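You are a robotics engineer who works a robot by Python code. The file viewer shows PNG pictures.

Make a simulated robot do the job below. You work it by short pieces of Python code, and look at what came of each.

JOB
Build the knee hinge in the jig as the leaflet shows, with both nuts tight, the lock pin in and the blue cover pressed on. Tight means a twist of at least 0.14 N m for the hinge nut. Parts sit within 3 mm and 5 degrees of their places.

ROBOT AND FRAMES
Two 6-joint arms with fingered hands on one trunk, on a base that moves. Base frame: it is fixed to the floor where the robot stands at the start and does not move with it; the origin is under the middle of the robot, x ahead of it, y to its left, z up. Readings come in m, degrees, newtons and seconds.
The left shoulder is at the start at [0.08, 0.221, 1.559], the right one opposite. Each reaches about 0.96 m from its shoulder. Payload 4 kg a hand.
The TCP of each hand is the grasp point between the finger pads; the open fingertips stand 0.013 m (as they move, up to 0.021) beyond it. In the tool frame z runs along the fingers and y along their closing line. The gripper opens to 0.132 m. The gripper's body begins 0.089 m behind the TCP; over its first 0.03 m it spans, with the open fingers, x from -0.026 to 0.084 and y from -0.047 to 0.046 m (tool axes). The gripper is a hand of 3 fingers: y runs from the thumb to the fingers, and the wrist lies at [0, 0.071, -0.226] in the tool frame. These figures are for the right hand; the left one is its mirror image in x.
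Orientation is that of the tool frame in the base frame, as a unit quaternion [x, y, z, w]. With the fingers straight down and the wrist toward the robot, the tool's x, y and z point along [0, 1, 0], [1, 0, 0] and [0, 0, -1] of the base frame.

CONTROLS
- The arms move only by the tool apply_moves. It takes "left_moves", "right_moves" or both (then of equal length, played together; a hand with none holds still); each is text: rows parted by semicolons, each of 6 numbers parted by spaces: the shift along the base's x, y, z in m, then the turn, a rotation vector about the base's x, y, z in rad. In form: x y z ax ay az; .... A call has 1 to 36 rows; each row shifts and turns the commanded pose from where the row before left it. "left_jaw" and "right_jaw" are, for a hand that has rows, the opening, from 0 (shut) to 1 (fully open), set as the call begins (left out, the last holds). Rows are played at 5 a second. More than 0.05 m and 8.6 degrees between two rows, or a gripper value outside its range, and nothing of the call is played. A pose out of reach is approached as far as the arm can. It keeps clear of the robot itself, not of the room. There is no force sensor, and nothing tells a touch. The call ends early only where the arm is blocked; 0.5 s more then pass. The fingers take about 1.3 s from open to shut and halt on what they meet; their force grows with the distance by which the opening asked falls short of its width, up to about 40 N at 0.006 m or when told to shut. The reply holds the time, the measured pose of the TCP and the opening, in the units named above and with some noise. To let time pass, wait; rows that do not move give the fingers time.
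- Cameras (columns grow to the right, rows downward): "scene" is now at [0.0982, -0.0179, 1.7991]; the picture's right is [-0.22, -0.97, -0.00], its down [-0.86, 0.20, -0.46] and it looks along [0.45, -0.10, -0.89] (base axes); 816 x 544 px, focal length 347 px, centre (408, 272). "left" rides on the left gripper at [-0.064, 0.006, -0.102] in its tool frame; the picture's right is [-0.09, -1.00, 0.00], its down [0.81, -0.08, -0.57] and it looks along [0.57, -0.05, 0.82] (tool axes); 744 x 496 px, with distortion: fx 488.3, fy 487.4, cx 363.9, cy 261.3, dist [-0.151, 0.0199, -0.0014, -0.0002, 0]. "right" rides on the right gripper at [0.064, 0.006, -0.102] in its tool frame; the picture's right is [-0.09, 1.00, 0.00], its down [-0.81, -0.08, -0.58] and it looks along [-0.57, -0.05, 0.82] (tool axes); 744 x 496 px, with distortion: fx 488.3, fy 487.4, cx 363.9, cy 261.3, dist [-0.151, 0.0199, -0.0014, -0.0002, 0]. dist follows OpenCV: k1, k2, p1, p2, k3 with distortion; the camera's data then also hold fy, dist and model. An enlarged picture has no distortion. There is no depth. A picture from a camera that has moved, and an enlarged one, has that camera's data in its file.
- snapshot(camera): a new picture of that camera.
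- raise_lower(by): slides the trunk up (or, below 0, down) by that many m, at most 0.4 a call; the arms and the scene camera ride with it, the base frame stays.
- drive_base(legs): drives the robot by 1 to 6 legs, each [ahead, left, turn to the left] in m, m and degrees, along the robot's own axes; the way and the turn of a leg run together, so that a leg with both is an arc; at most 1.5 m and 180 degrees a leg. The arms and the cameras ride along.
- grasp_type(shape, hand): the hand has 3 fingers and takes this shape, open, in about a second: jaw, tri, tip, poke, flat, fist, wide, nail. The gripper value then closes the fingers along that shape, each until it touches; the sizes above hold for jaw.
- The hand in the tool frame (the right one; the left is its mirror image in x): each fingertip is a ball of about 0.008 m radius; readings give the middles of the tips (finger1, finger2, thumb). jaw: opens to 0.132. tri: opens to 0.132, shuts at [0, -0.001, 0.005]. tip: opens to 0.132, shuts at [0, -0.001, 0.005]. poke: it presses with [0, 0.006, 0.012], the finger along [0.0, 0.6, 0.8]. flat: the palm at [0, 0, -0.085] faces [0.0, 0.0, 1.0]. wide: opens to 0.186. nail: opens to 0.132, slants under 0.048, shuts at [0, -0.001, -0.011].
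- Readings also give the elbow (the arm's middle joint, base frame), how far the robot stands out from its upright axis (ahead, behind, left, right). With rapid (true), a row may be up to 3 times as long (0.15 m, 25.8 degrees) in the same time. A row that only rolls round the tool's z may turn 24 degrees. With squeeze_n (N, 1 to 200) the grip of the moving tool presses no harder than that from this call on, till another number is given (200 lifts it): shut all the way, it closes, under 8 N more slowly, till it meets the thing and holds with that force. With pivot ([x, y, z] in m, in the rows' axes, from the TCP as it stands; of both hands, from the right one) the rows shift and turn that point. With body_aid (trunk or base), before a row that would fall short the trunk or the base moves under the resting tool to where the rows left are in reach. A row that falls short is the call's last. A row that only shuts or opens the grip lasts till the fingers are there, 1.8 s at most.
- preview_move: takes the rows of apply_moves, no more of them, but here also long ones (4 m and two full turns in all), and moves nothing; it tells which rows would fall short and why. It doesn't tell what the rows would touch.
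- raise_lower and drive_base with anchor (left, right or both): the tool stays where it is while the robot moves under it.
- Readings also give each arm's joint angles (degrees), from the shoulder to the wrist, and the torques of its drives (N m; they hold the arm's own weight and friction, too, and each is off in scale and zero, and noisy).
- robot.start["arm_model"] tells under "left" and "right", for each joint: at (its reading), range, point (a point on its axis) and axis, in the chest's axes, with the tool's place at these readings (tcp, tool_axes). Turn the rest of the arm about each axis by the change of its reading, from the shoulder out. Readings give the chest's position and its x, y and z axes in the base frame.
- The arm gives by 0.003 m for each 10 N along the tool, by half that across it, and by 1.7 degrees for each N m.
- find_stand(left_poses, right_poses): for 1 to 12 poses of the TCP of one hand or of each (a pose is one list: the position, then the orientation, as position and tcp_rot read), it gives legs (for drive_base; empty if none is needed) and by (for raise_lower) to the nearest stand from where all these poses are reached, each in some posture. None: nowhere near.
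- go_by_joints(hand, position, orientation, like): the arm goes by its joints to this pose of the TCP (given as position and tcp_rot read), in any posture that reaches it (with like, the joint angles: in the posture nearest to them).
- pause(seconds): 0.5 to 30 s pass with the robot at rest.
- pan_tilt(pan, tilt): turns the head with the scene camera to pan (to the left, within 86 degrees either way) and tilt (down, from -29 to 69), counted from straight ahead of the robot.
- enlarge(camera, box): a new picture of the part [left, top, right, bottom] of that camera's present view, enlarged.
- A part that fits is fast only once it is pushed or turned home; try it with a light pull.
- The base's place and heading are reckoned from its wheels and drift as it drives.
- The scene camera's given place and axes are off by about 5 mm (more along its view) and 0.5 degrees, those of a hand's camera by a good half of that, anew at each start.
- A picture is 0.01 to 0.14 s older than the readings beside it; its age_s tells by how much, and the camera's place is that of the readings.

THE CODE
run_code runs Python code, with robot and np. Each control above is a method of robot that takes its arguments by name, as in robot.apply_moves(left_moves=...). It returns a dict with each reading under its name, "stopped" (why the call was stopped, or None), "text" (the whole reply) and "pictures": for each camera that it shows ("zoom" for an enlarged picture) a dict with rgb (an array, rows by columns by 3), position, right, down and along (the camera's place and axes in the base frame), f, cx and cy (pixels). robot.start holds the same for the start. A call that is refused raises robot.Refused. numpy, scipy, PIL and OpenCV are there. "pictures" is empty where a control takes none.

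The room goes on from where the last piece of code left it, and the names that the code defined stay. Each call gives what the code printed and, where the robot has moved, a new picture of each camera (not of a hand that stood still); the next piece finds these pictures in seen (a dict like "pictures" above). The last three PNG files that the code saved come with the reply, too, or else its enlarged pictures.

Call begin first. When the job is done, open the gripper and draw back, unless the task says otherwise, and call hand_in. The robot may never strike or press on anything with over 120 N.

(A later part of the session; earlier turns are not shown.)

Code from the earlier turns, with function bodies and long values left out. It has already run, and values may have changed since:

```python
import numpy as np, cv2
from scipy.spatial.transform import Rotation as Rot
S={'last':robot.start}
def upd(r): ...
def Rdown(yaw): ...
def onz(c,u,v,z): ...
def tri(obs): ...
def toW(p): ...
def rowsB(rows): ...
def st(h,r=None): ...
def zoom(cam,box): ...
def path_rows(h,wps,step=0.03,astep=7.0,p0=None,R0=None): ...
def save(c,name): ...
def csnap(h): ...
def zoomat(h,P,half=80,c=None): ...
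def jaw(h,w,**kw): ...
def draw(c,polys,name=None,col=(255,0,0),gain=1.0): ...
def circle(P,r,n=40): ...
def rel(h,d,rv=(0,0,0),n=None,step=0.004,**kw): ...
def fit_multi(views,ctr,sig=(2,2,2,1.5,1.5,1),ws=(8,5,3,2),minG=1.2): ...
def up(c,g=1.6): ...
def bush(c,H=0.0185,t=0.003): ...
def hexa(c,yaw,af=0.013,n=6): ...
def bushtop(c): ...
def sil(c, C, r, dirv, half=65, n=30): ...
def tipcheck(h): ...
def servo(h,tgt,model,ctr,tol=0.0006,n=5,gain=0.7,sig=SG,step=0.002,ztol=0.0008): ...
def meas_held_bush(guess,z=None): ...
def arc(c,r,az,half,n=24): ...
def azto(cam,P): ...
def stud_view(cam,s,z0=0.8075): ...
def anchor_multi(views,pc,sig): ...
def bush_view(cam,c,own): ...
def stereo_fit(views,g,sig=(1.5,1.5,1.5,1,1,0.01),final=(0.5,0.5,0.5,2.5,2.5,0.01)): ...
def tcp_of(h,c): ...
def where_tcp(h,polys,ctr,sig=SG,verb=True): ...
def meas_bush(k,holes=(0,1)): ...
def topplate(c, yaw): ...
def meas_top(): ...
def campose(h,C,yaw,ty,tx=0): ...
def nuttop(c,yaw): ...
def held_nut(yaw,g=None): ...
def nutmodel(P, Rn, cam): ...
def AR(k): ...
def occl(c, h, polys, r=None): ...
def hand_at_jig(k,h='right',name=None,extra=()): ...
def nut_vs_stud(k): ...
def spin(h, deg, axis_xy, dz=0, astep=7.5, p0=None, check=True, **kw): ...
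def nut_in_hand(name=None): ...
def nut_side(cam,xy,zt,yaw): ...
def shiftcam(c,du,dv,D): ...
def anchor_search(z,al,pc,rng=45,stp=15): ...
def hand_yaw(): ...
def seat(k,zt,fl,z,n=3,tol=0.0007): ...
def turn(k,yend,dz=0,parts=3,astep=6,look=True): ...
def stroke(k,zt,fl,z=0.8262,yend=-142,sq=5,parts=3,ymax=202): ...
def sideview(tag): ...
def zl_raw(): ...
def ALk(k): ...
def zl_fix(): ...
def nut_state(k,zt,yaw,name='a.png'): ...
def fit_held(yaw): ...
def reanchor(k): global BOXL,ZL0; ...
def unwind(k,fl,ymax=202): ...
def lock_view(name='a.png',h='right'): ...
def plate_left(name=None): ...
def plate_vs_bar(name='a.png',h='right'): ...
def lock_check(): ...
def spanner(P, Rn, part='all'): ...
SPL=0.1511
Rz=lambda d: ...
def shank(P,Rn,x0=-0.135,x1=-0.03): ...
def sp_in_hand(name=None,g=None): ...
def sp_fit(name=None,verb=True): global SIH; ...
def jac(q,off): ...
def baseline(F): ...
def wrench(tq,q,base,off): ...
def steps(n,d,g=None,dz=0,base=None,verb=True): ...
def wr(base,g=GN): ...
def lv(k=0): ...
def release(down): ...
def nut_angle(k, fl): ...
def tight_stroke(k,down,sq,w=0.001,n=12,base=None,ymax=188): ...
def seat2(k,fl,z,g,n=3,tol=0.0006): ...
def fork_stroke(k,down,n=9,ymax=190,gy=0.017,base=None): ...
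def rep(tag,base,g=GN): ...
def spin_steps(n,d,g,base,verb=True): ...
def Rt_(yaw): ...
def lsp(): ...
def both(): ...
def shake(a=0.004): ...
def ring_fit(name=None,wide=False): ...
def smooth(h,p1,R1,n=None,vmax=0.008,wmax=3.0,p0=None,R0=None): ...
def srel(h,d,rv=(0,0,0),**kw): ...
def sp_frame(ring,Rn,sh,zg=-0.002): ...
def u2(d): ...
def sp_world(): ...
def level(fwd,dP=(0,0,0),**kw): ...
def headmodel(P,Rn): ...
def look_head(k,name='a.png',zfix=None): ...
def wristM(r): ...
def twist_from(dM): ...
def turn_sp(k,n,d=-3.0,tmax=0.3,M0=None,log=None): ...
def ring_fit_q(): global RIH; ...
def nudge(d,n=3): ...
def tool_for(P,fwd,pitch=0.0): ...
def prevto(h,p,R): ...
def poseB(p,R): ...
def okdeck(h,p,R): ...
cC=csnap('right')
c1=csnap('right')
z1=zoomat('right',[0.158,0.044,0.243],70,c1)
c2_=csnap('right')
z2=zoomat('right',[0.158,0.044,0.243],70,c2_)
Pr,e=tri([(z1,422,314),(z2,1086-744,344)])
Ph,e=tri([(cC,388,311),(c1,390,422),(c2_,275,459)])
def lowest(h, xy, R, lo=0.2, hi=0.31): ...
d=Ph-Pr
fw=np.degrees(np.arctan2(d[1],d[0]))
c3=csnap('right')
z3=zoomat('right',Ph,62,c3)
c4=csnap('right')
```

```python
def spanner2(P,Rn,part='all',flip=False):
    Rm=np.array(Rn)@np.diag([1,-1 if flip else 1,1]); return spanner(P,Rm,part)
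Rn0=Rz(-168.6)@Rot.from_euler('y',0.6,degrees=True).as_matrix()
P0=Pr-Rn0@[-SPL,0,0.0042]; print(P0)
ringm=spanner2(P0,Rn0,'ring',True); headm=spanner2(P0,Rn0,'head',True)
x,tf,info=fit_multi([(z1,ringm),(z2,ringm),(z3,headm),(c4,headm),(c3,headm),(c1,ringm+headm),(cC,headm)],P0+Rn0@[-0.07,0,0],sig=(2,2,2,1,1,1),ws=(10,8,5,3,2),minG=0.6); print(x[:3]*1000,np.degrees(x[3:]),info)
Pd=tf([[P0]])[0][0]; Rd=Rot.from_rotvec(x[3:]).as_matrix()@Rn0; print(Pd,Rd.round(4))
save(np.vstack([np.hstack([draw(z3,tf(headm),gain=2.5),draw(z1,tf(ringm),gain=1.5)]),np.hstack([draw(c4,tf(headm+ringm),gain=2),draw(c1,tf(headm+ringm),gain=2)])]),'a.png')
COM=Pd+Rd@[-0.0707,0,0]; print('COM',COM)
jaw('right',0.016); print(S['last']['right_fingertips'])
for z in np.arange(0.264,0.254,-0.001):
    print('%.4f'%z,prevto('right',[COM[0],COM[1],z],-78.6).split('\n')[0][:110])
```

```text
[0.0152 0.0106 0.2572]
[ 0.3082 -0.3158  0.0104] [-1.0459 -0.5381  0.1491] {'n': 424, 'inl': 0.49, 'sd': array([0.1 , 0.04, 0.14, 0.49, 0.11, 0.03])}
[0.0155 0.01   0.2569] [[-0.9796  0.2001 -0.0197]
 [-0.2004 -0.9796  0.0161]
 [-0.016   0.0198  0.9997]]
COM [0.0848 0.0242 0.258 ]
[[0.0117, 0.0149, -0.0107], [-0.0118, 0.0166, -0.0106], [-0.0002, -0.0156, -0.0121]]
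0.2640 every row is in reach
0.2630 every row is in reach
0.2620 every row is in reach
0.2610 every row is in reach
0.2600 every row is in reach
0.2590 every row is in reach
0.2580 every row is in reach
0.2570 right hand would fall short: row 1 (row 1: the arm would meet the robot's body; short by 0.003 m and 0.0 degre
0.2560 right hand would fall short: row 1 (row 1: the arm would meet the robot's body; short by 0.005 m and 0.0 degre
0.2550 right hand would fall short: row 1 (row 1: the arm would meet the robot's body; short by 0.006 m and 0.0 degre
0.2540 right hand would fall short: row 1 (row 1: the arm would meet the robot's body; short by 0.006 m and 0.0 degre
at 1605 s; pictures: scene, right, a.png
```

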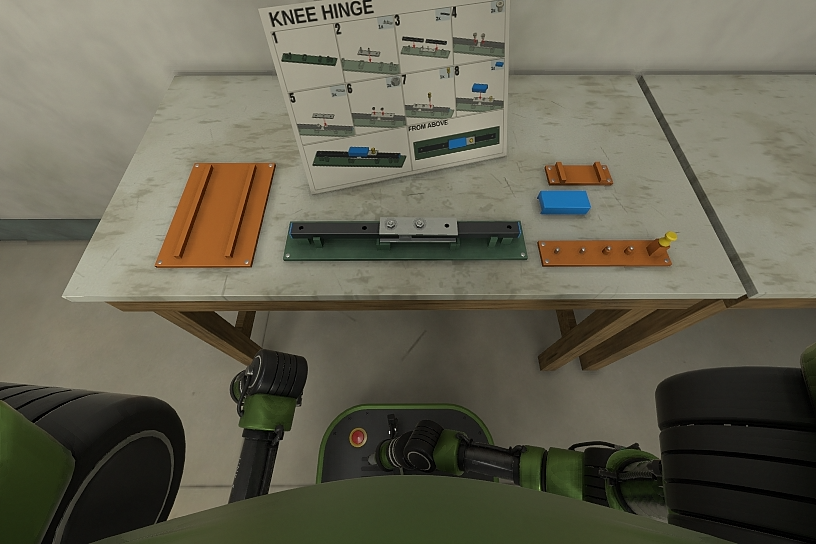

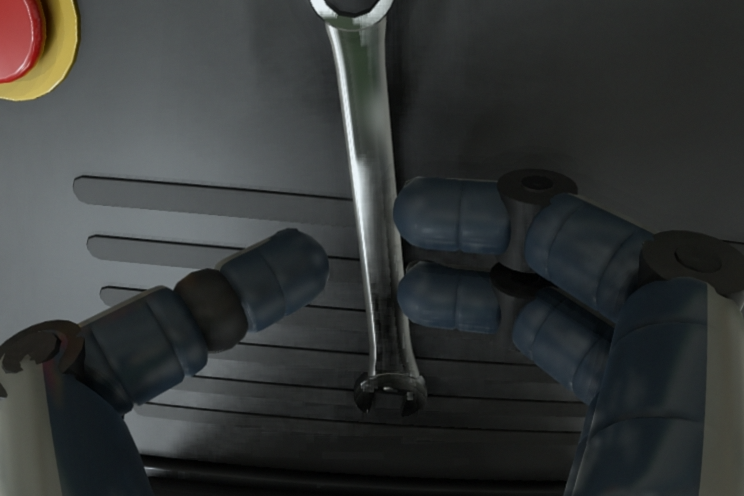

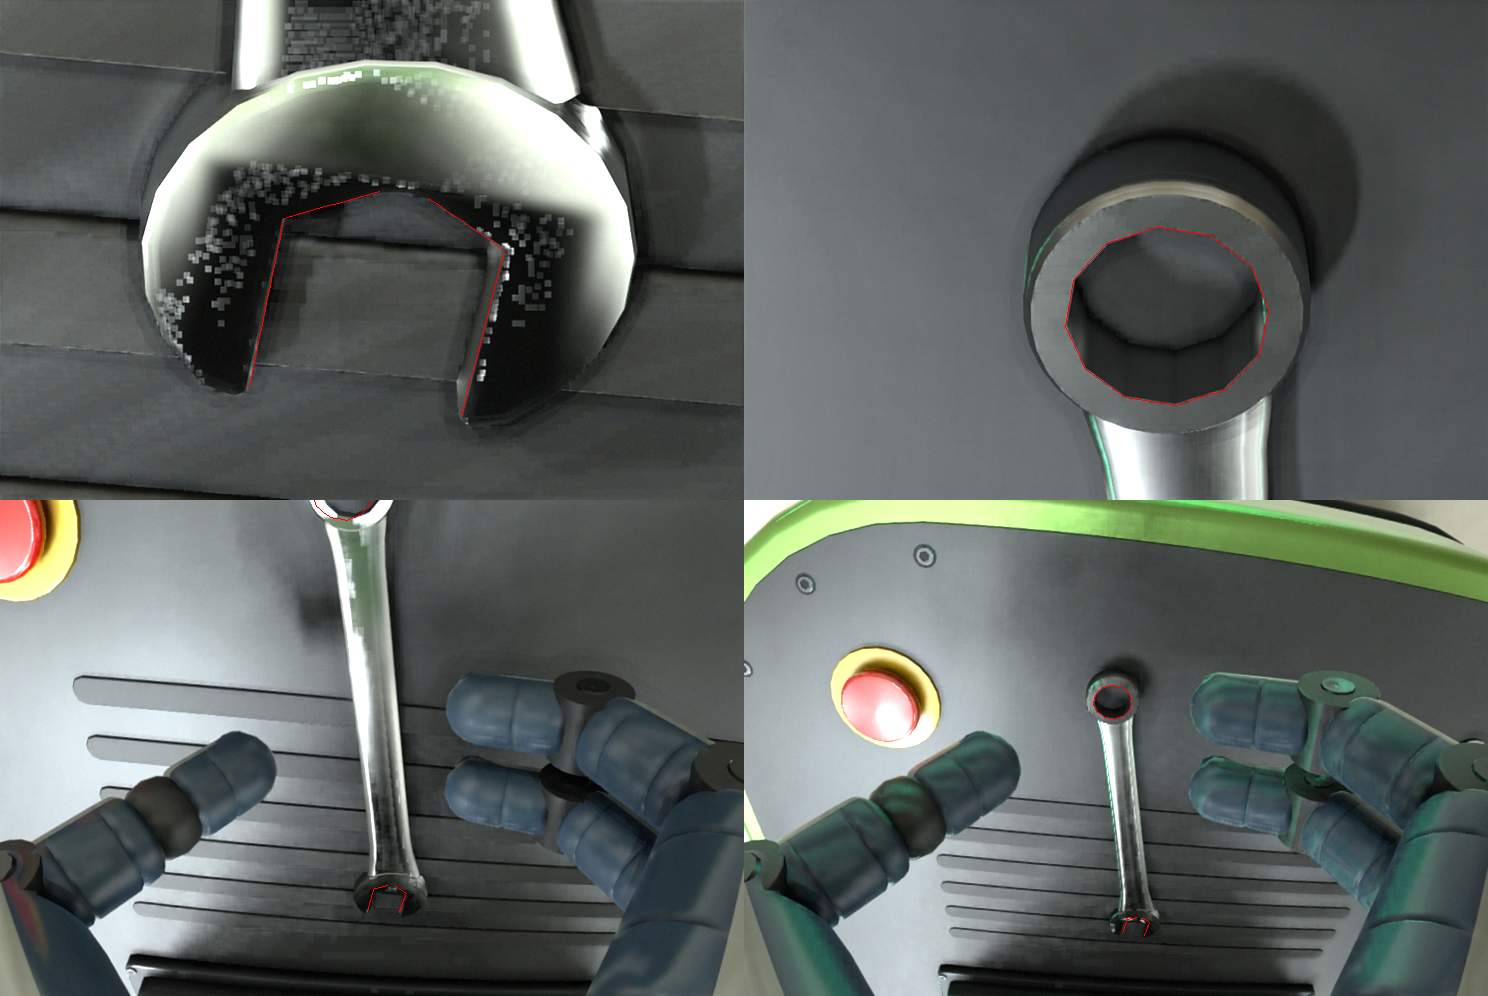

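```python
import re
def lowz(h,xy,R,lo=0.10,hi=0.30):
    t=lowest(h,xy,R,lo,hi)[0]; m=re.findall(r'row (\d+): ([^;]*); short by ([\d.]+) m',t)
    return (round(lo+float(m[0][2]),4),m[0][1],t[:45]) if m else t
for x in (0.16,0.20,0.22,0.23,0.24,0.25,0.26,0.27,0.28,0.29,0.30,0.32):
    print(x,lowz('right',[x,0.04],-90,lo=0.2))
# the visual edge of the deck
for uv in [(372,22),(372,0),(200,22)]: print(onz(c1,*uv,0.2542))
for uv in [(372,56),(372,21),(150,40),(150,8)]: print(onz(c2_,*uv,0.2542))
```

```text
0.16 (0.259, "the arm would meet the robot's body", 'right hand would fall short: row 3 (row 3: th')
0.2 (0.259, "the arm would meet the robot's body", 'right hand would fall short: row 3 (row 3: th')
0.22 (0.259, "the arm would meet the robot's body", 'right hand would fall short: row 4 (row 4: th')
0.23 (0.259, "the arm would meet the robot's body", 'right hand would fall short: row 4 (row 4: th')
0.24 (0.259, "the arm would meet the robot's body", 'right hand would fall short: row 4 (row 4: th')
0.25 (0.259, "the arm would meet the robot's body", 'right hand would fall short: row 4 (row 4: th')
0.26 (0.261, "the arm would meet the robot's body", 'right hand would fall short: row 5 (row 5: th')
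0.27 (0.261, "the arm would meet the robot's body", 'right hand would fall short: row 5 (row 5: th')
0.28 (0.261, "the arm would meet the robot's body", 'right hand would fall short: row 5 (row 5: th')
0.29 (0.261, "the arm would meet the robot's body", 'right hand would fall short: row 5 (row 5: th')
0.3 (0.26, "the arm would meet the robot's body", 'right hand would fall short: row 5 (row 5: th')
0.32 every row is in reach
[0.2293 0.0463 0.2542]
[0.2365 0.0471 0.2542]
[0.2246 0.1062 0.2542]
[ 0.2244 -0.018   0.2542]
[ 0.2343 -0.0169  0.2542]
[0.224  0.0486 0.2542]
[0.2333 0.0478 0.2542]
at 1605 s; pictures: scene
```

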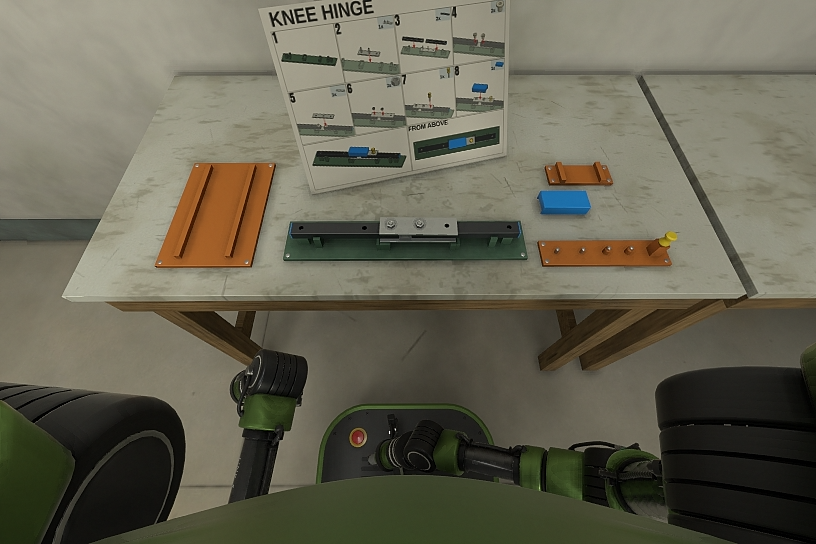

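```python
def blocked(h,xy,yaw=-90):
    r=lowz(h,xy,yaw,lo=0.24); return not isinstance(r,str) and 'body' in r[1], r
for y in (0.04,-0.08,-0.16,-0.22,0.12):
    lo,hi=0.1,0.34
    for i in range(7):
        m=(lo+hi)/2; b,r=blocked('right',[m,y])
        if b: lo=m
        else: hi=m
    print(y,round(hi,4),'r=%.4f'%np.hypot(hi-0.012,abs(y)-0.008),r if not b else '')
# visual deck height from the vent strip's end and a screw
print(tri([(cC,140,129),(c4,73,189),(c3,26,26),(c2_,30,326)]))
```

```text
0.04 0.3138 r=0.3034 
-0.08 0.2969 r=0.2938 every row is in reach
-0.16 0.2706 r=0.3000 every row is in reach
-0.22 0.2556 r=0.3230 every row is in reach
0.12 0.3025 r=0.3113 
(array([0.1003, 0.1216, 0.2575]), [0.76, 0.59, 0.4, 0.6])
at 1605 s; pictures: scene
```

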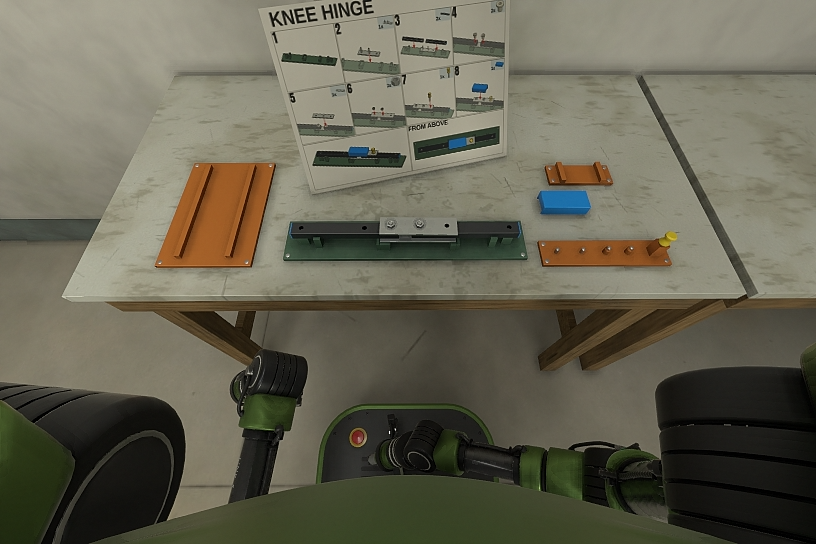

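```python
def Rside(az,thumb_up=True,pitch=0):
    z=u2(az); y=np.array([0,0,-1. if thumb_up else 1.]); R=np.c_[np.cross(y,z),y,z]
    return Rot.from_rotvec(np.radians(pitch)*np.cross([0,0,1],z)).as_matrix()@R
az=11.4; G=Pd+u2(az)*(0.335-Pd@u2(az)); G[2]=0.2585; print(G)
for tu in (True,False):
  for da in (0,-15):
    for pit in (0,15):
        R=Rside(az-90+da,tu,pit)
        t=prevto('left',G,R).split('\n')[0]; f=robot.find_stand(left_poses=[poseB(G,R),poseB(G-R[:,2]*0.05,R)])['text'].replace('\n',' | ')
        print(tu,da,pit,t[:260],'||',f)
for k,v in robot.start['arm_model']['left'].items(): print(k,v)
```

```text
[0.3271 0.0729 0.2585]
True 0 0 left hand would fall short: row 1 (row 1: joint 1 at its end (1 is at the shoulder); short by 0.222 m and 113.0 degrees; no clear posture reaches the last pose from here; it does with the base -0.1 m ahead and 0.0 to the left and the trunk moved by -0.3; with  || legs: [[0.0, 0.0, -30.0]] | by: -0.3
True 0 15 left hand would fall short: row 1 (row 1: joint 1 at its end (1 is at the shoulder); short by 0.203 m and 102.0 degrees; the last pose is in reach with the trunk moved by -0.2 m; with body_aid the robot looks for a place from which the rows are in reach) || legs: [[-0.075, 0.075, 0.0]] | by: -0.3
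True -15 0 left hand would fall short: row 1 (row 1: joint 5 at its end (1 is at the shoulder); short by 0.31 m and 161.0 degrees; no clear posture reaches the last pose from here; it does with the base -0.071 m ahead and 0.071 to the left and the trunk moved by -0.3; wi || legs: [[0.0, 0.225, 0.0], [0.0, 0.0, -60.0]] | by: -0.3
True -15 15 left hand would fall short: row 1 (row 1: joint 5 at its end (1 is at the shoulder); short by 0.309 m and 160.0 degrees; no clear posture reaches the last pose from here; it does with the base -0.071 m ahead and 0.071 to the left and the trunk moved by -0.3; w || legs: [[-0.075, 0.075, 0.0], [0.0, 0.0, -15.0]] | by: -0.3
False 0 0 left hand would fall short: row 1 (row 1: the arm would meet the robot's body; short by 0.245 m and 65.0 degrees; no clear posture reaches the last pose from here; it does with the base -0.071 m ahead and 0.071 to the left and the trunk moved by -0.15; it does || legs: [[0.0, -0.075, 0.0]] | by: -0.3
False 0 15 every row is in reach || legs: [] | by: -0.2
False -15 0 left hand would fall short: row 1 (row 1: the arm would meet the robot's body; short by 0.231 m and 60.0 degrees; the last pose is in reach with the trunk moved by -0.15 m; with body_aid the robot looks for a place from which the rows are in reach) || legs: [] | by: -0.3
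False -15 15 left hand would fall short: row 1 (row 1: the arm is stretched; short by 0.006 m and 1.0 degrees; the last pose is in reach with the trunk moved by -0.1 m; with body_aid the robot looks for a place from which the rows are in reach) || legs: [] | by: -0.2
at [-28.03, 50.41, 0.0, 20.69, 18.37, -106.71, 27.64]
range [[-107.0, 107.0], [-66.0, 124.0], [0.0, 0.0], [2.0, 147.0], [-164.0, 164.0], [-115.0, 115.0], [-172.0, 172.0]]
point [[0.076, 0.2238, 0.1035], [0.0763, 0.2236, -0.0001], [0.153, 0.1827, -0.0715], [0.3532, 0.0761, -0.2089], [0.4339, 0.033, -0.28], [0.6283, -0.0705, -0.3547], [0.5835, -0.0706, -0.4085]]
axis [[-0.0024, 0.0018, 1.0], [-0.47, -0.8827, 0.0004], [0.0, 0.0, 0.0], [-0.47, -0.8827, 0.0004], [-0.8359, 0.4452, 0.3212], [-0.3566, -0.8852, 0.2989], [0.64, 0.0016, 0.7683]]
slides [False, False, False, False, False, False, False]
tcp [0.5584, -0.071, -0.5806]
tool_axes [[0.0002, 1.0, -0.0023], [1.0, -0.0002, 0.0036], [0.0036, -0.0023, -1.0]]
at 1605 s; pictures: scene
```

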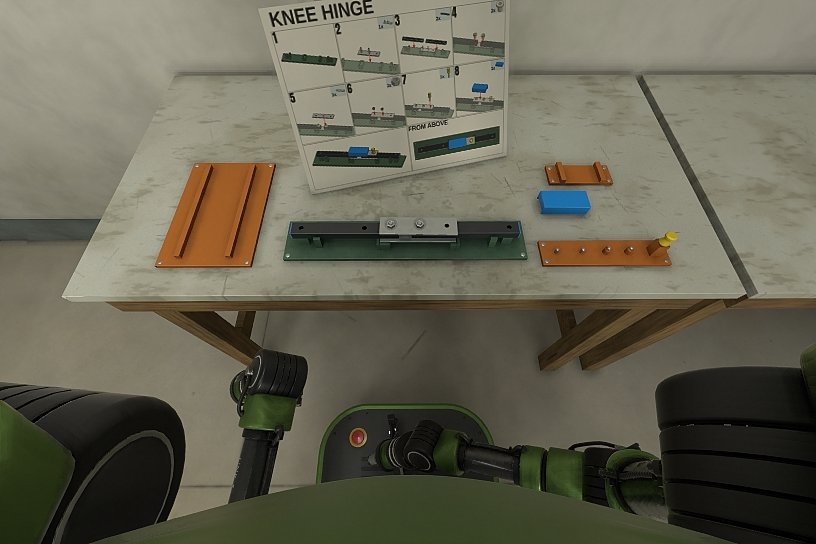

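```python
srel('right',[0.03,0,0.035]); upd(robot.grasp_type(shape='poke',hand='right')); upd(robot.pause(seconds=0.5)); r=S['last']; print(r['right_fingertips'],r['right_width'],r['right_shape'])
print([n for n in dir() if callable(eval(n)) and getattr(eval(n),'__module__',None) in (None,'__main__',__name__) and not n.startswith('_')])
```

```text
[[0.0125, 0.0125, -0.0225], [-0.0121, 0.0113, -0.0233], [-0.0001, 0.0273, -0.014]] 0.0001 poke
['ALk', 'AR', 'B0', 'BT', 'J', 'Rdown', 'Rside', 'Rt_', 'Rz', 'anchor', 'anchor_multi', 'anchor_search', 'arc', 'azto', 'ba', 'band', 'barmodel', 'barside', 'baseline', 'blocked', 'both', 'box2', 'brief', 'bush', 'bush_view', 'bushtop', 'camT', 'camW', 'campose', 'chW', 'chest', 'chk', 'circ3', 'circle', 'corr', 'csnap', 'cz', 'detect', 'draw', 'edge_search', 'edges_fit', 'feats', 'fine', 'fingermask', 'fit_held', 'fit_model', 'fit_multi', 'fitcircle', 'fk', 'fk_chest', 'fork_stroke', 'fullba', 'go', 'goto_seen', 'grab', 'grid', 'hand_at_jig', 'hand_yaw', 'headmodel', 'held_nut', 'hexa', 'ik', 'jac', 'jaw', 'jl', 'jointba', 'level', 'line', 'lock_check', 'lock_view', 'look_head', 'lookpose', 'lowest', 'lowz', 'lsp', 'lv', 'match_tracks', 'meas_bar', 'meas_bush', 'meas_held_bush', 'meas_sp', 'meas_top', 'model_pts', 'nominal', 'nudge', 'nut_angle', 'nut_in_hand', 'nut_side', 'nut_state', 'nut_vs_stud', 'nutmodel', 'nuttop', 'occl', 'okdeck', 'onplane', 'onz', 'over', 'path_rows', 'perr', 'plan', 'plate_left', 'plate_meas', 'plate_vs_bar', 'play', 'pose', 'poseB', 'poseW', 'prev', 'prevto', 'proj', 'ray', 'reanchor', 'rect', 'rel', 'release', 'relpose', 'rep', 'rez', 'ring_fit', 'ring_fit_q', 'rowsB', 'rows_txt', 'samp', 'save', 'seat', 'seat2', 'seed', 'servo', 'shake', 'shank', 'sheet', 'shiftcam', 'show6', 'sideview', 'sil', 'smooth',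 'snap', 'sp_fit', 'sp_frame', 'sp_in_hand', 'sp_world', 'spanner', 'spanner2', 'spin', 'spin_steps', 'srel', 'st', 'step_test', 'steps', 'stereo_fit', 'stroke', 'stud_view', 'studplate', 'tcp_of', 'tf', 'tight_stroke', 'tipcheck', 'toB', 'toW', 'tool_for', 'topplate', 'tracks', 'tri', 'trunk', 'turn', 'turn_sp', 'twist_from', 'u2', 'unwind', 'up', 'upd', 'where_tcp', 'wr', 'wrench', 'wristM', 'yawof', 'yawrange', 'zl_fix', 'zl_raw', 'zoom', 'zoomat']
at 1610 s; pictures: scene, right
```

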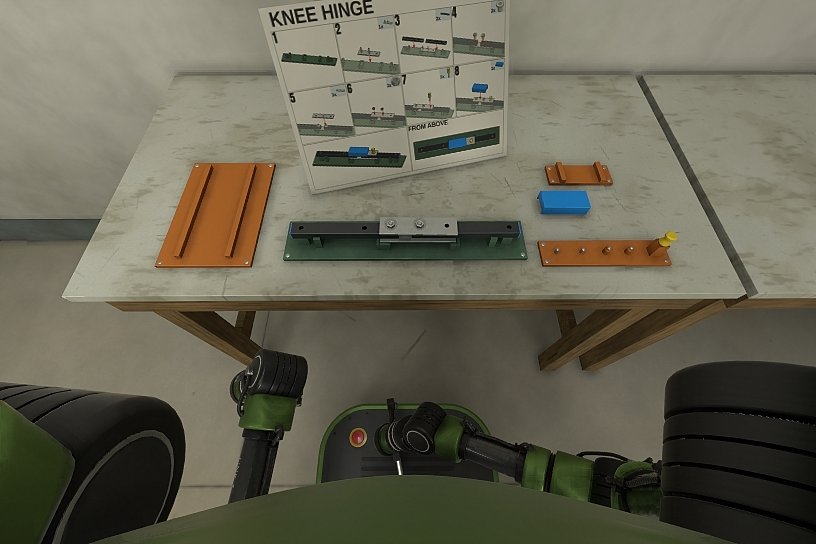

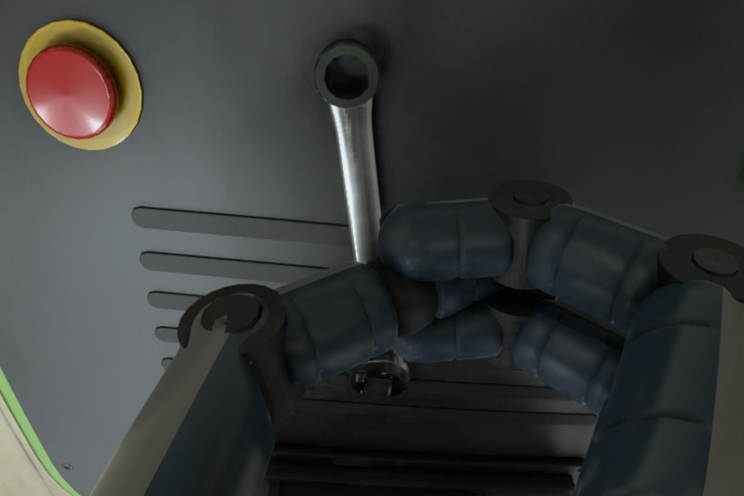

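```python
upd(robot.pause(seconds=1.5)); print(S['last']['right_fingertips'])
upd(robot.grasp_type(shape='jaw',hand='right')); upd(robot.pause(seconds=1.0)); r=S['last']; print(r['right_fingertips'],r['right_width'],r['right_shape'])
jaw('right',0.04,squeeze_n=20); print(S['last']['right_fingertips'])
```

```text
[[0.0125, 0.0125, -0.0225], [-0.0121, 0.0113, -0.0233], [-0.0001, 0.0273, -0.014]]
[[0.0121, 0.0737, 0.0049], [-0.0121, 0.0742, 0.0055], [-0.0004, -0.0753, 0.0038]] 0.1321 jaw
[[0.0112, 0.0274, 0.0051], [-0.0113, 0.0283, 0.0044], [-0.0001, -0.0272, 0.0037]]
at 1616 s; pictures: scene, right
```

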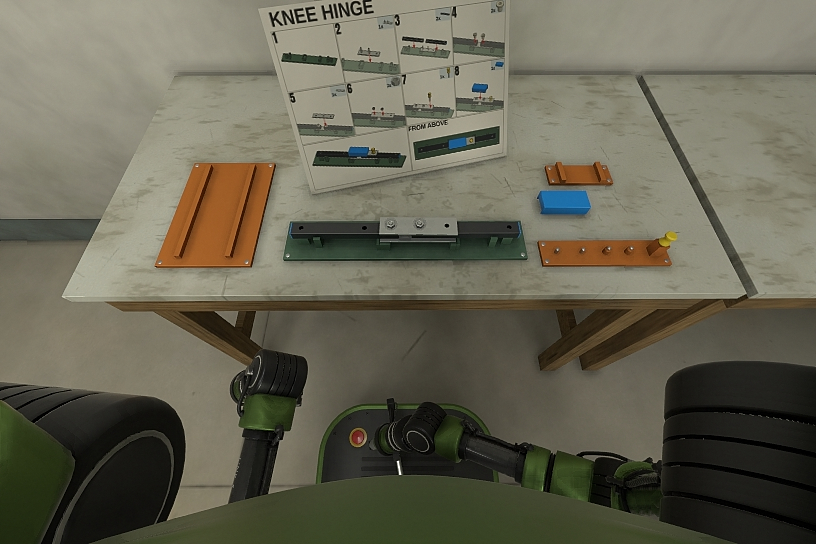

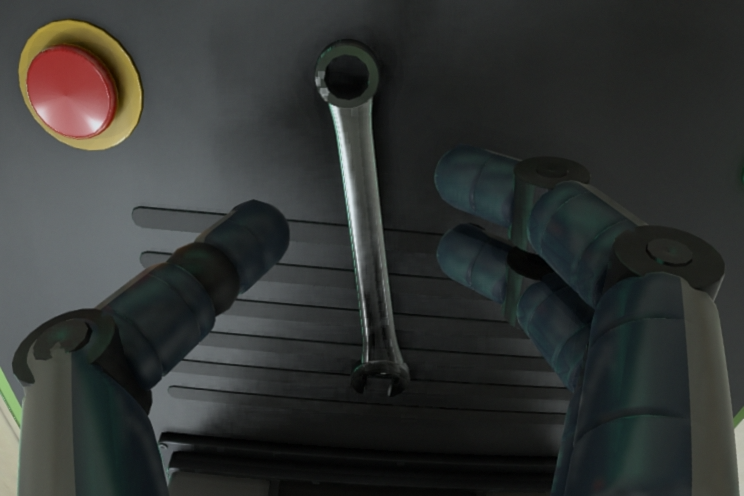

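```python
RT=Rdown(-79)@Rot.from_euler('x',-8,degrees=True).as_matrix(); TH=np.array([0,-0.0272,0.0037])
RC=Pd+Rd@[-SPL,0,0.0042]; print(RC)
smooth('right',RC+[0,0,0.03]-RT@TH,RT); smooth('right',RC+[0,0,0.013]-RT@TH,RT,vmax=0.003); upd(robot.pause(seconds=0.5))
def thumb_now(h='right'):
    c=csnap(h); p,R=tcp_of(h,c); return p+R@np.array(S['last'][h+'_fingertips'][2]),c
T,cc=thumb_now(); print('thumb-ring',((T-RC)*1000).round(1))
z=zoomat('right',RC,80,cc); save(draw(z,spanner2(Pd,Rd,'ring',True)+[circle([T[0],T[1],RC[2]],0.001,10)],gain=1.5),'a.png')
```

```text
[0.1635 0.0404 0.2635]
thumb-ring [-0.1  2.7 11.7]
at 1621 s; pictures: scene, right, a.png
```

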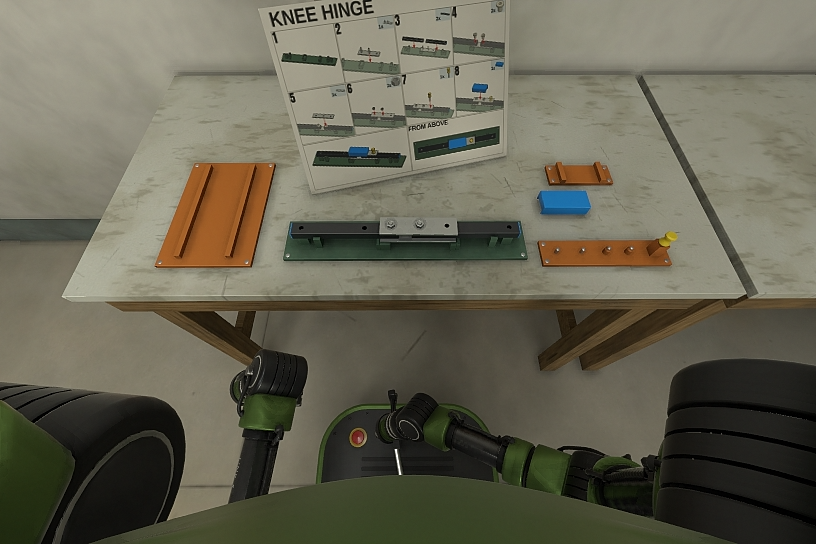

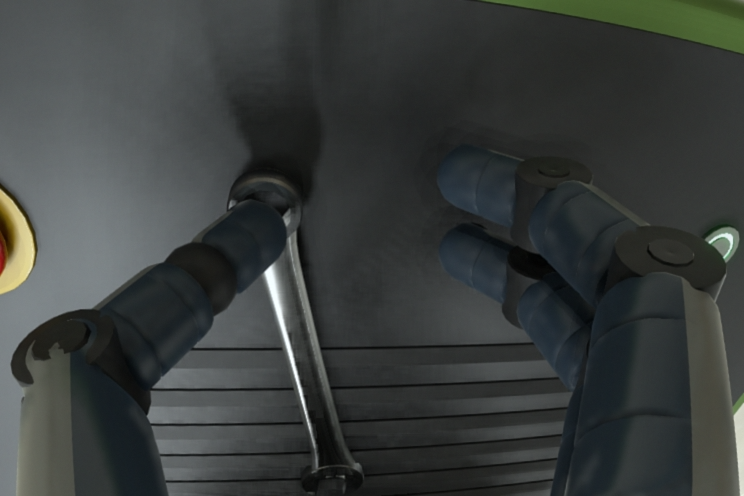

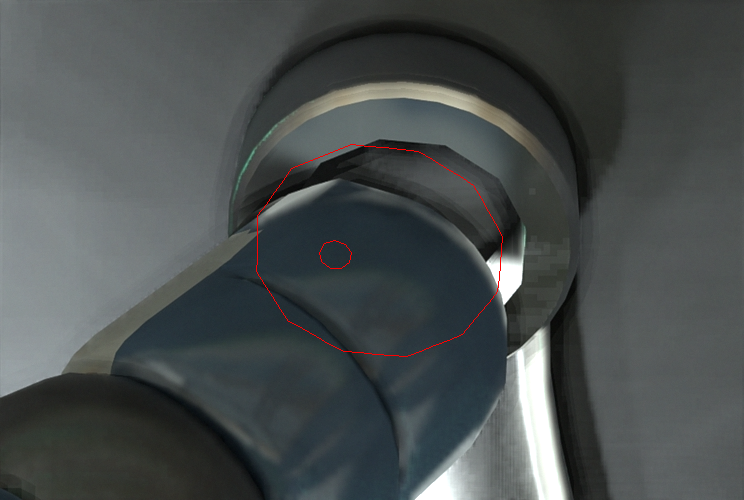

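```python
rel('right',[0.0005,-0.004,0],n=4)
def room_down(h,d=0.03):
    t=robot.preview_move(**{h+'_moves':rowsB([np.r_[0,0,-d,0,0,0]])})['text'].split('\n')[0]; m=re.findall(r'short by ([\d.]+) m',t); return d-float(m[0]) if m else d
rd=room_down('right'); print('room',rd)
rel('right',[0,0,-max(rd-0.0005,0)],n=6); T,cc=thumb_now(); print('thumb-ring',((T-RC)*1000).round(1),S['ok'],S['last']['right_fingertips'])
save(zoomat('right',T,120,cc),'a.png')
rel('right',u2(11.4)*0.02,n=10); T,cc=thumb_now(); print('thumb-ring',((T-RC)*1000).round(1),S['ok'],S['last']['right_fingertips'])
save(zoomat('right',T,120,cc),'b.png')
```

```text
room 0.0049999999999999975
thumb-ring [ 1.1 -1.7  7.3] True [[0.0117, 0.0278, 0.005], [-0.0112, 0.0281, 0.0061], [0.0, -0.0282, 0.0043]]
thumb-ring [20.3  2.7  5.8] True [[0.0117, 0.0278, 0.005], [-0.0112, 0.0281, 0.0061], [-0.0002, -0.0289, 0.0043]]
at 1626 s; pictures: scene, right, a.png, b.png
```

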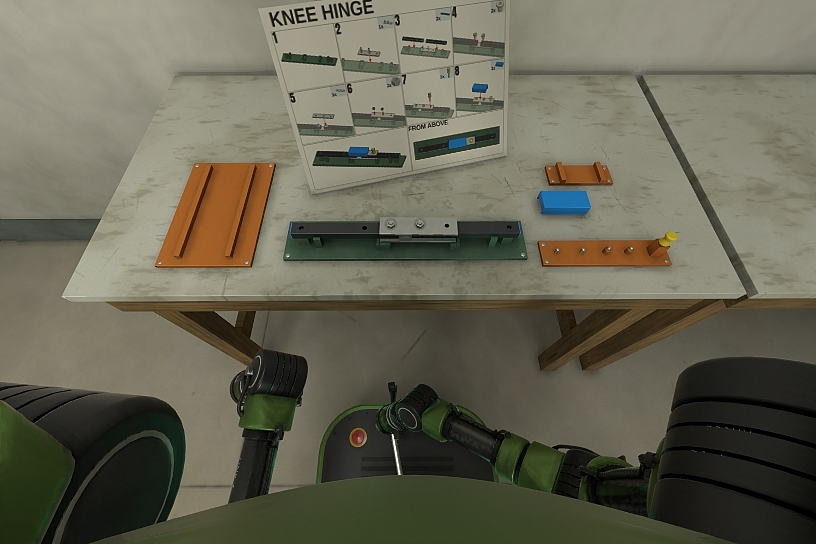

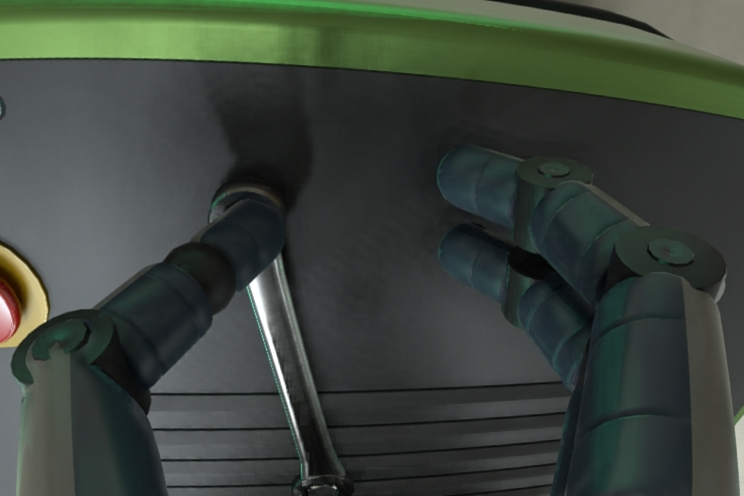

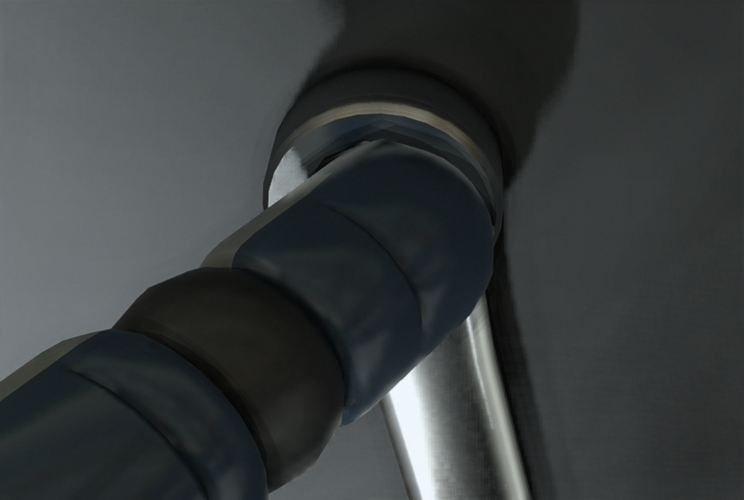

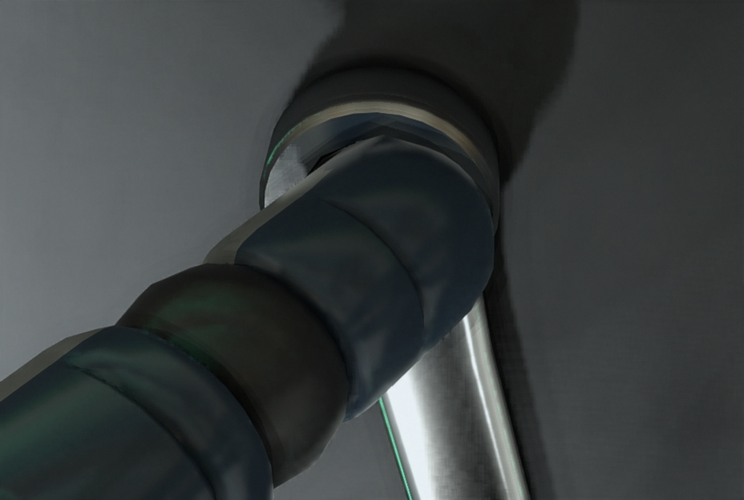

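```python
def drag(d,az=11.4):
    rel('right',u2(az)*d,n=int(d/0.002)); T,cc=thumb_now(); r=S['last']
    print('thumb',T.round(4),'r %.4f'%np.hypot(*T[:2]),S['ok'],r['right_fingertips'][2],'elbow',toW(r['right_elbow']).round(3),r['stands out'][0],'room',round(room_down('right'),4)); return T,cc
ims=[]
for i in range(4):
    T,cc=drag(0.021); ims.append(cc['rgb'])
    if not S['ok']: break
save(np.vstack([np.hstack(ims[:2]),np.hstack(ims[2:4])]),'a.png')
```

```text
thumb [0.2059 0.047  0.2705] r 0.2112 True [-0.0002, -0.0289, 0.0043] elbow [ 0.052 -0.263  0.696] 0.297 room 0.0
thumb [0.2251 0.0538 0.2716] r 0.2314 True [-0.0002, -0.031, 0.0043] elbow [ 0.059 -0.246  0.692] 0.318 room 0.0
thumb [0.2471 0.0549 0.2706] r 0.2531 True [0.0003, -0.0288, 0.0048] elbow [ 0.066 -0.238  0.686] 0.338 room 0.0
thumb [0.2679 0.0589 0.2703] r 0.2743 True [0.0003, -0.0288, 0.0048] elbow [ 0.078 -0.222  0.691] 0.36 room 0.0
at 1636 s; pictures: scene, right, a.png
```

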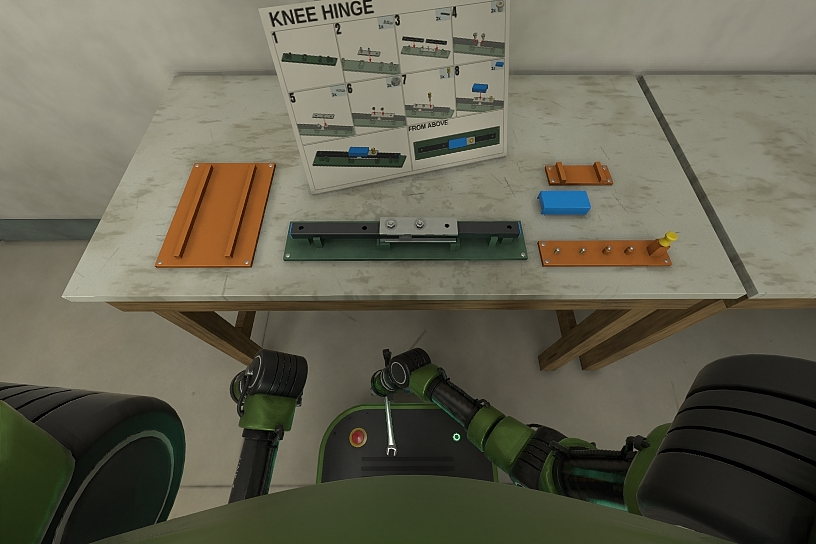

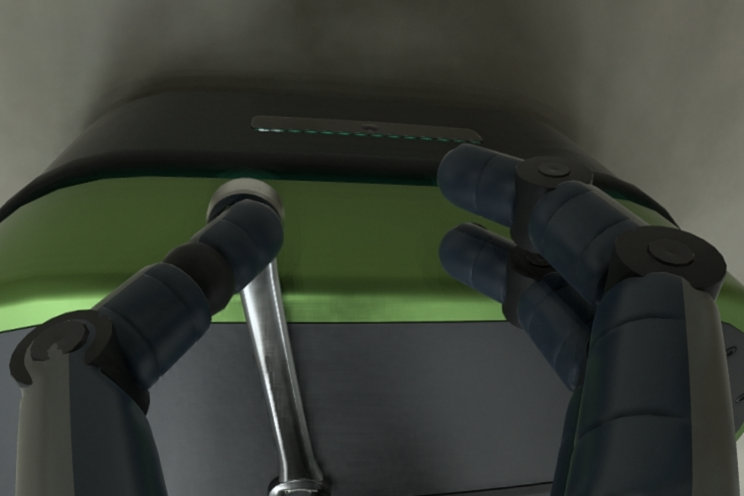

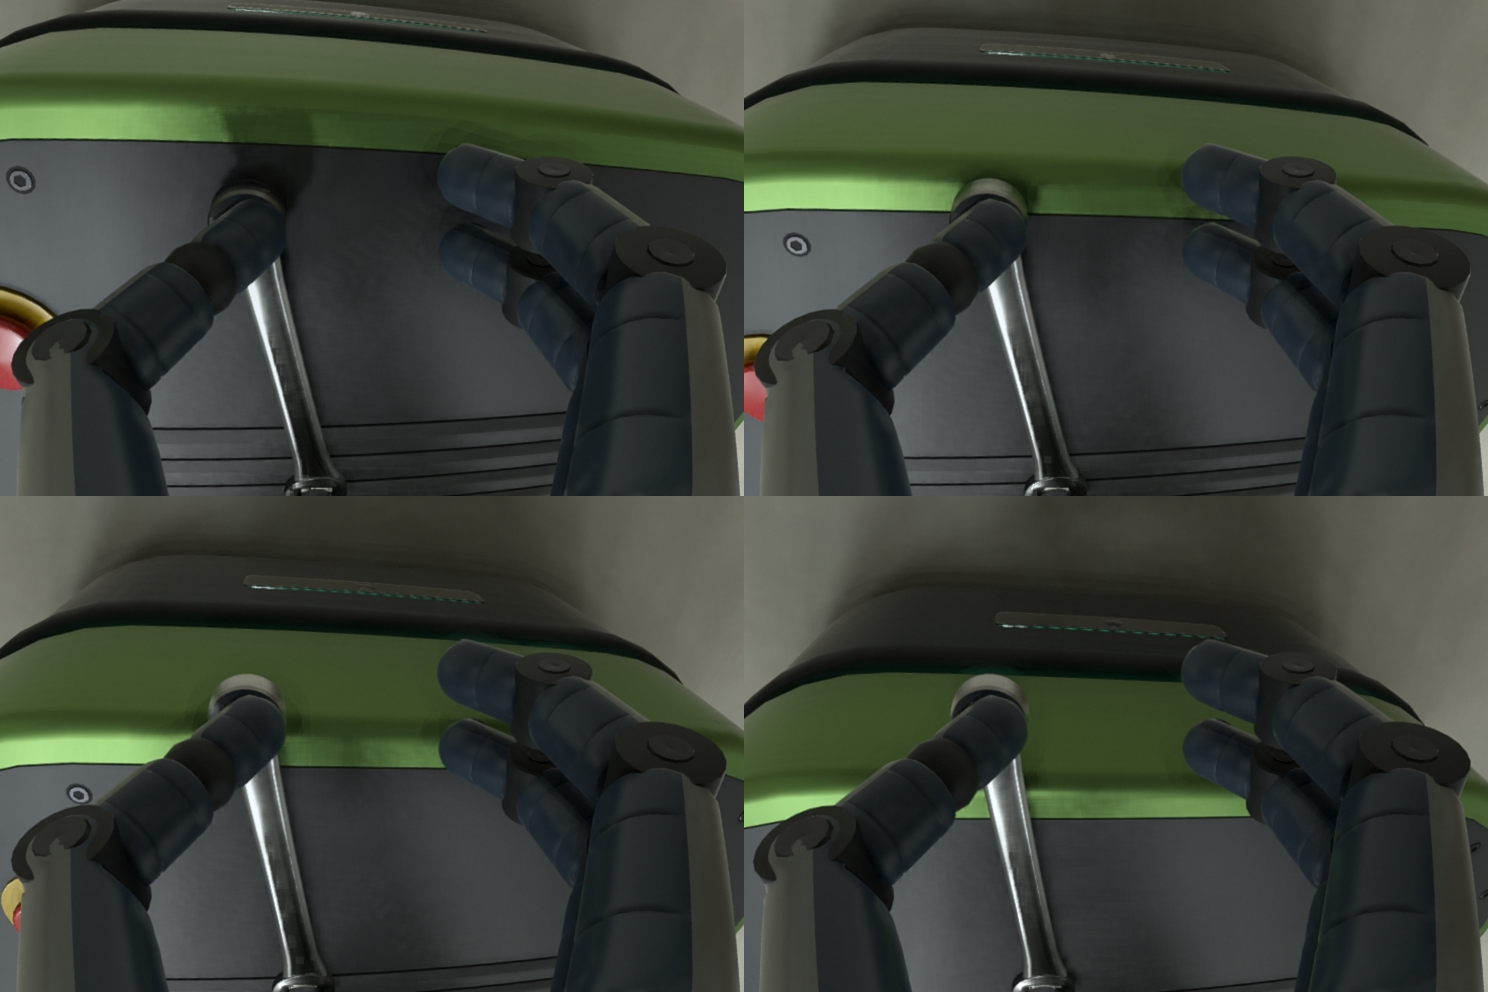

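```python
def ring_now(T,cc=None,z0=0.2630,az=11.4):
    cc=cc or csnap('right'); z=zoomat('right',T,100,cc); return z
ims=[]
for i in range(4):
    T,cc=drag(0.0085); ims.append(zoomat('right',T,100,cc)['rgb'])
    if not S['ok']: break
save(np.vstack([np.hstack(ims[:2]),np.hstack(ims[2:4])]),'a.png')
```

```text
thumb [0.2762 0.0608 0.2692] r 0.2828 True [0.0003, -0.0288, 0.0048] elbow [ 0.083 -0.219  0.689] 0.369 room 0.0
thumb [0.2856 0.0624 0.2706] r 0.2924 True [0.0003, -0.0288, 0.0048] elbow [ 0.088 -0.212  0.69 ] 0.376 room 0.0
thumb [0.2927 0.0637 0.2707] r 0.2995 True [0.0003, -0.0288, 0.0048] elbow [ 0.094 -0.21   0.69 ] 0.385 room 0.001
thumb [0.3008 0.0668 0.2694] r 0.3082 True [0.0003, -0.0288, 0.0048] elbow [ 0.095 -0.203  0.689] 0.393 room 0.015
at 1641 s; pictures: scene, right, a.png
```

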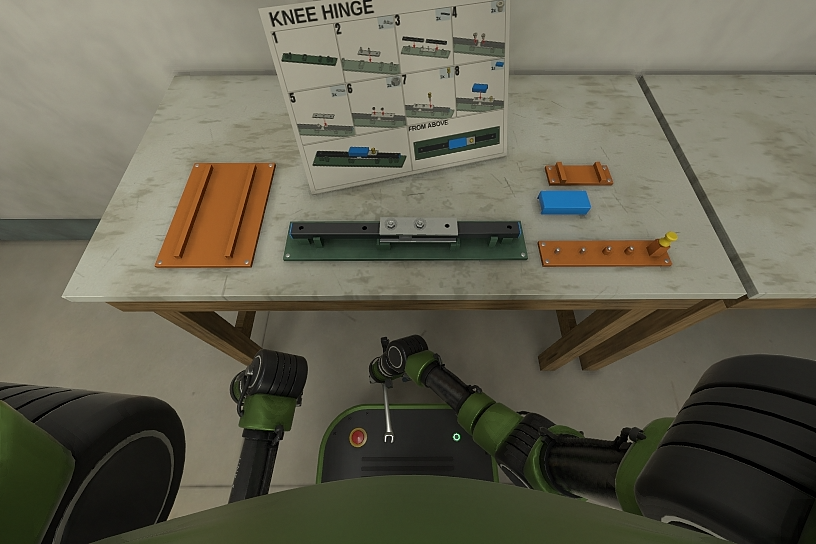

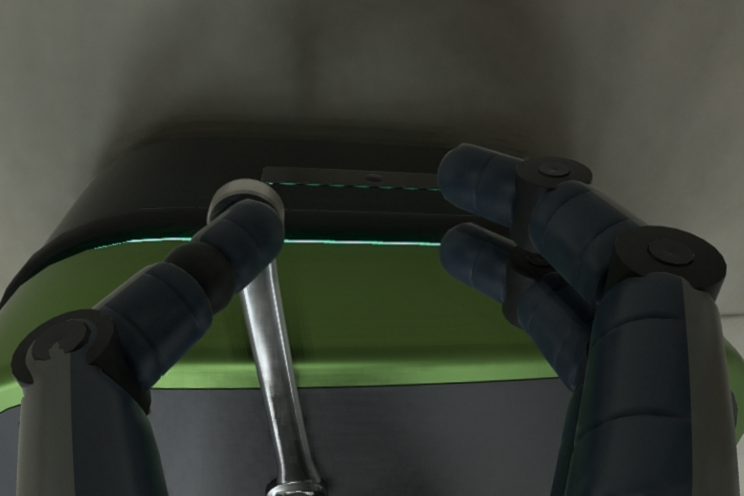

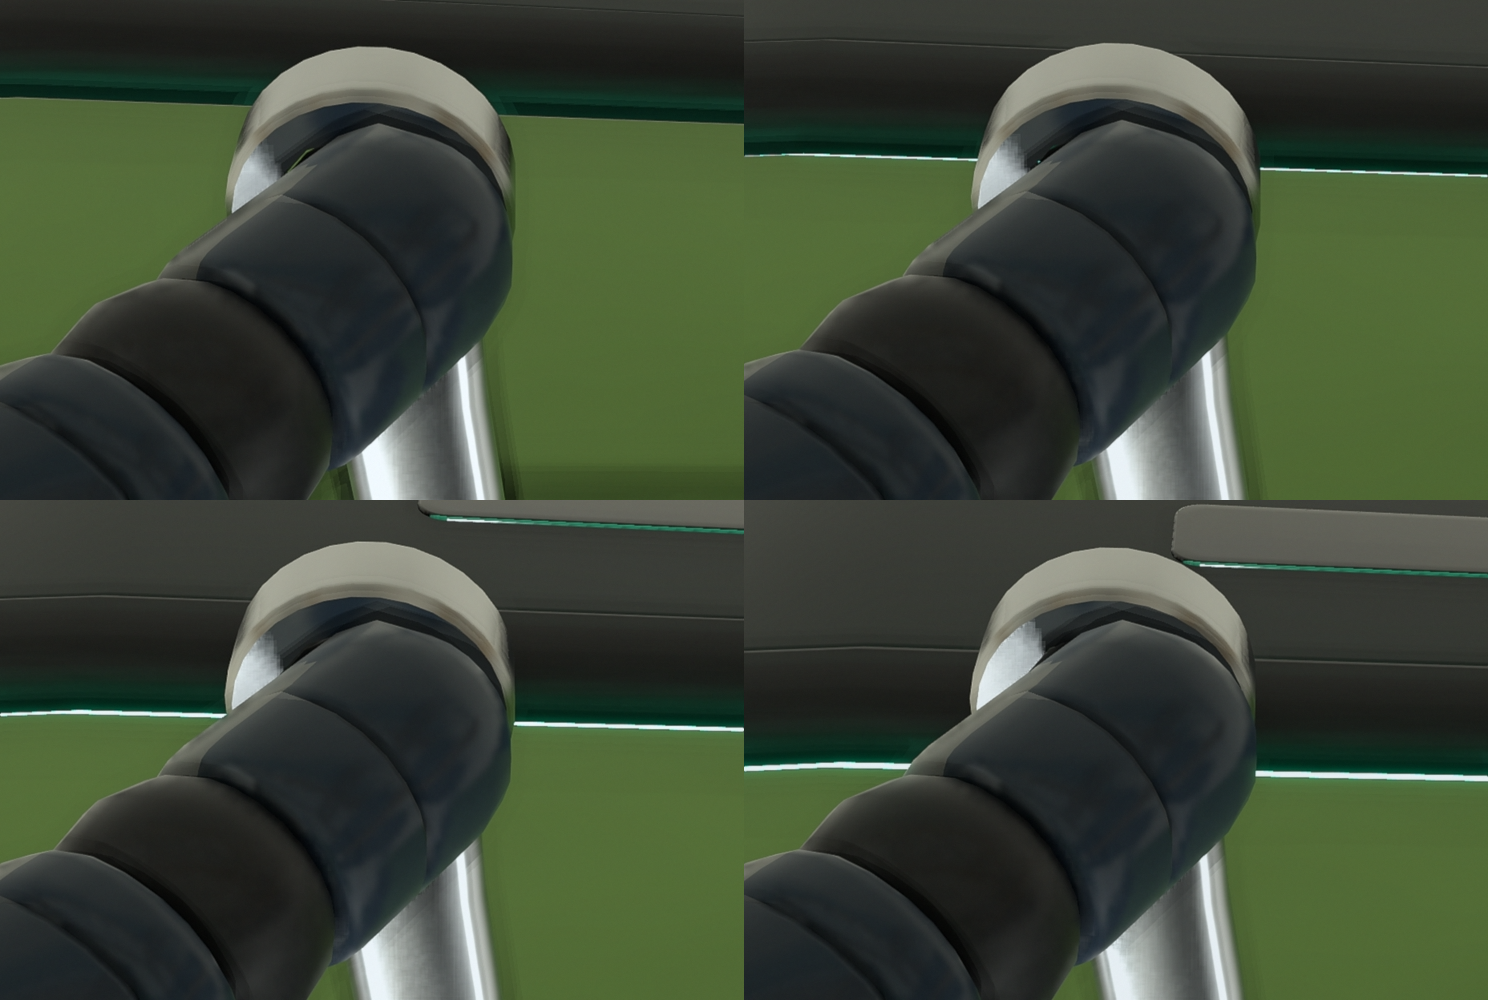

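```python
ims=[]; 
def shot():
    c=csnap('right'); z=zoom('right',[200,376,380,496]); return c,z
c,z=shot(); ims.append(z['rgb']); cs=[c]
for i in range(3):
    rel('right',[0,0,-0.001],n=3); upd(robot.pause(seconds=0.5)); c,z=shot(); ims.append(z['rgb']); cs.append(c); T,_=thumb_now(); print(T.round(4),S['last']['right_fingertips'][2])
save(np.vstack([np.hstack(ims[:2]),np.hstack(ims[2:4])]),'a.png')
```

```text
[0.3014 0.0657 0.2688] [0.0003, -0.0288, 0.0048]
[0.3014 0.0657 0.2687] [0.0003, -0.0288, 0.0048]
[0.3024 0.0658 0.2666] [0.0003, -0.0288, 0.0048]
at 1646 s; pictures: scene, a.png
```

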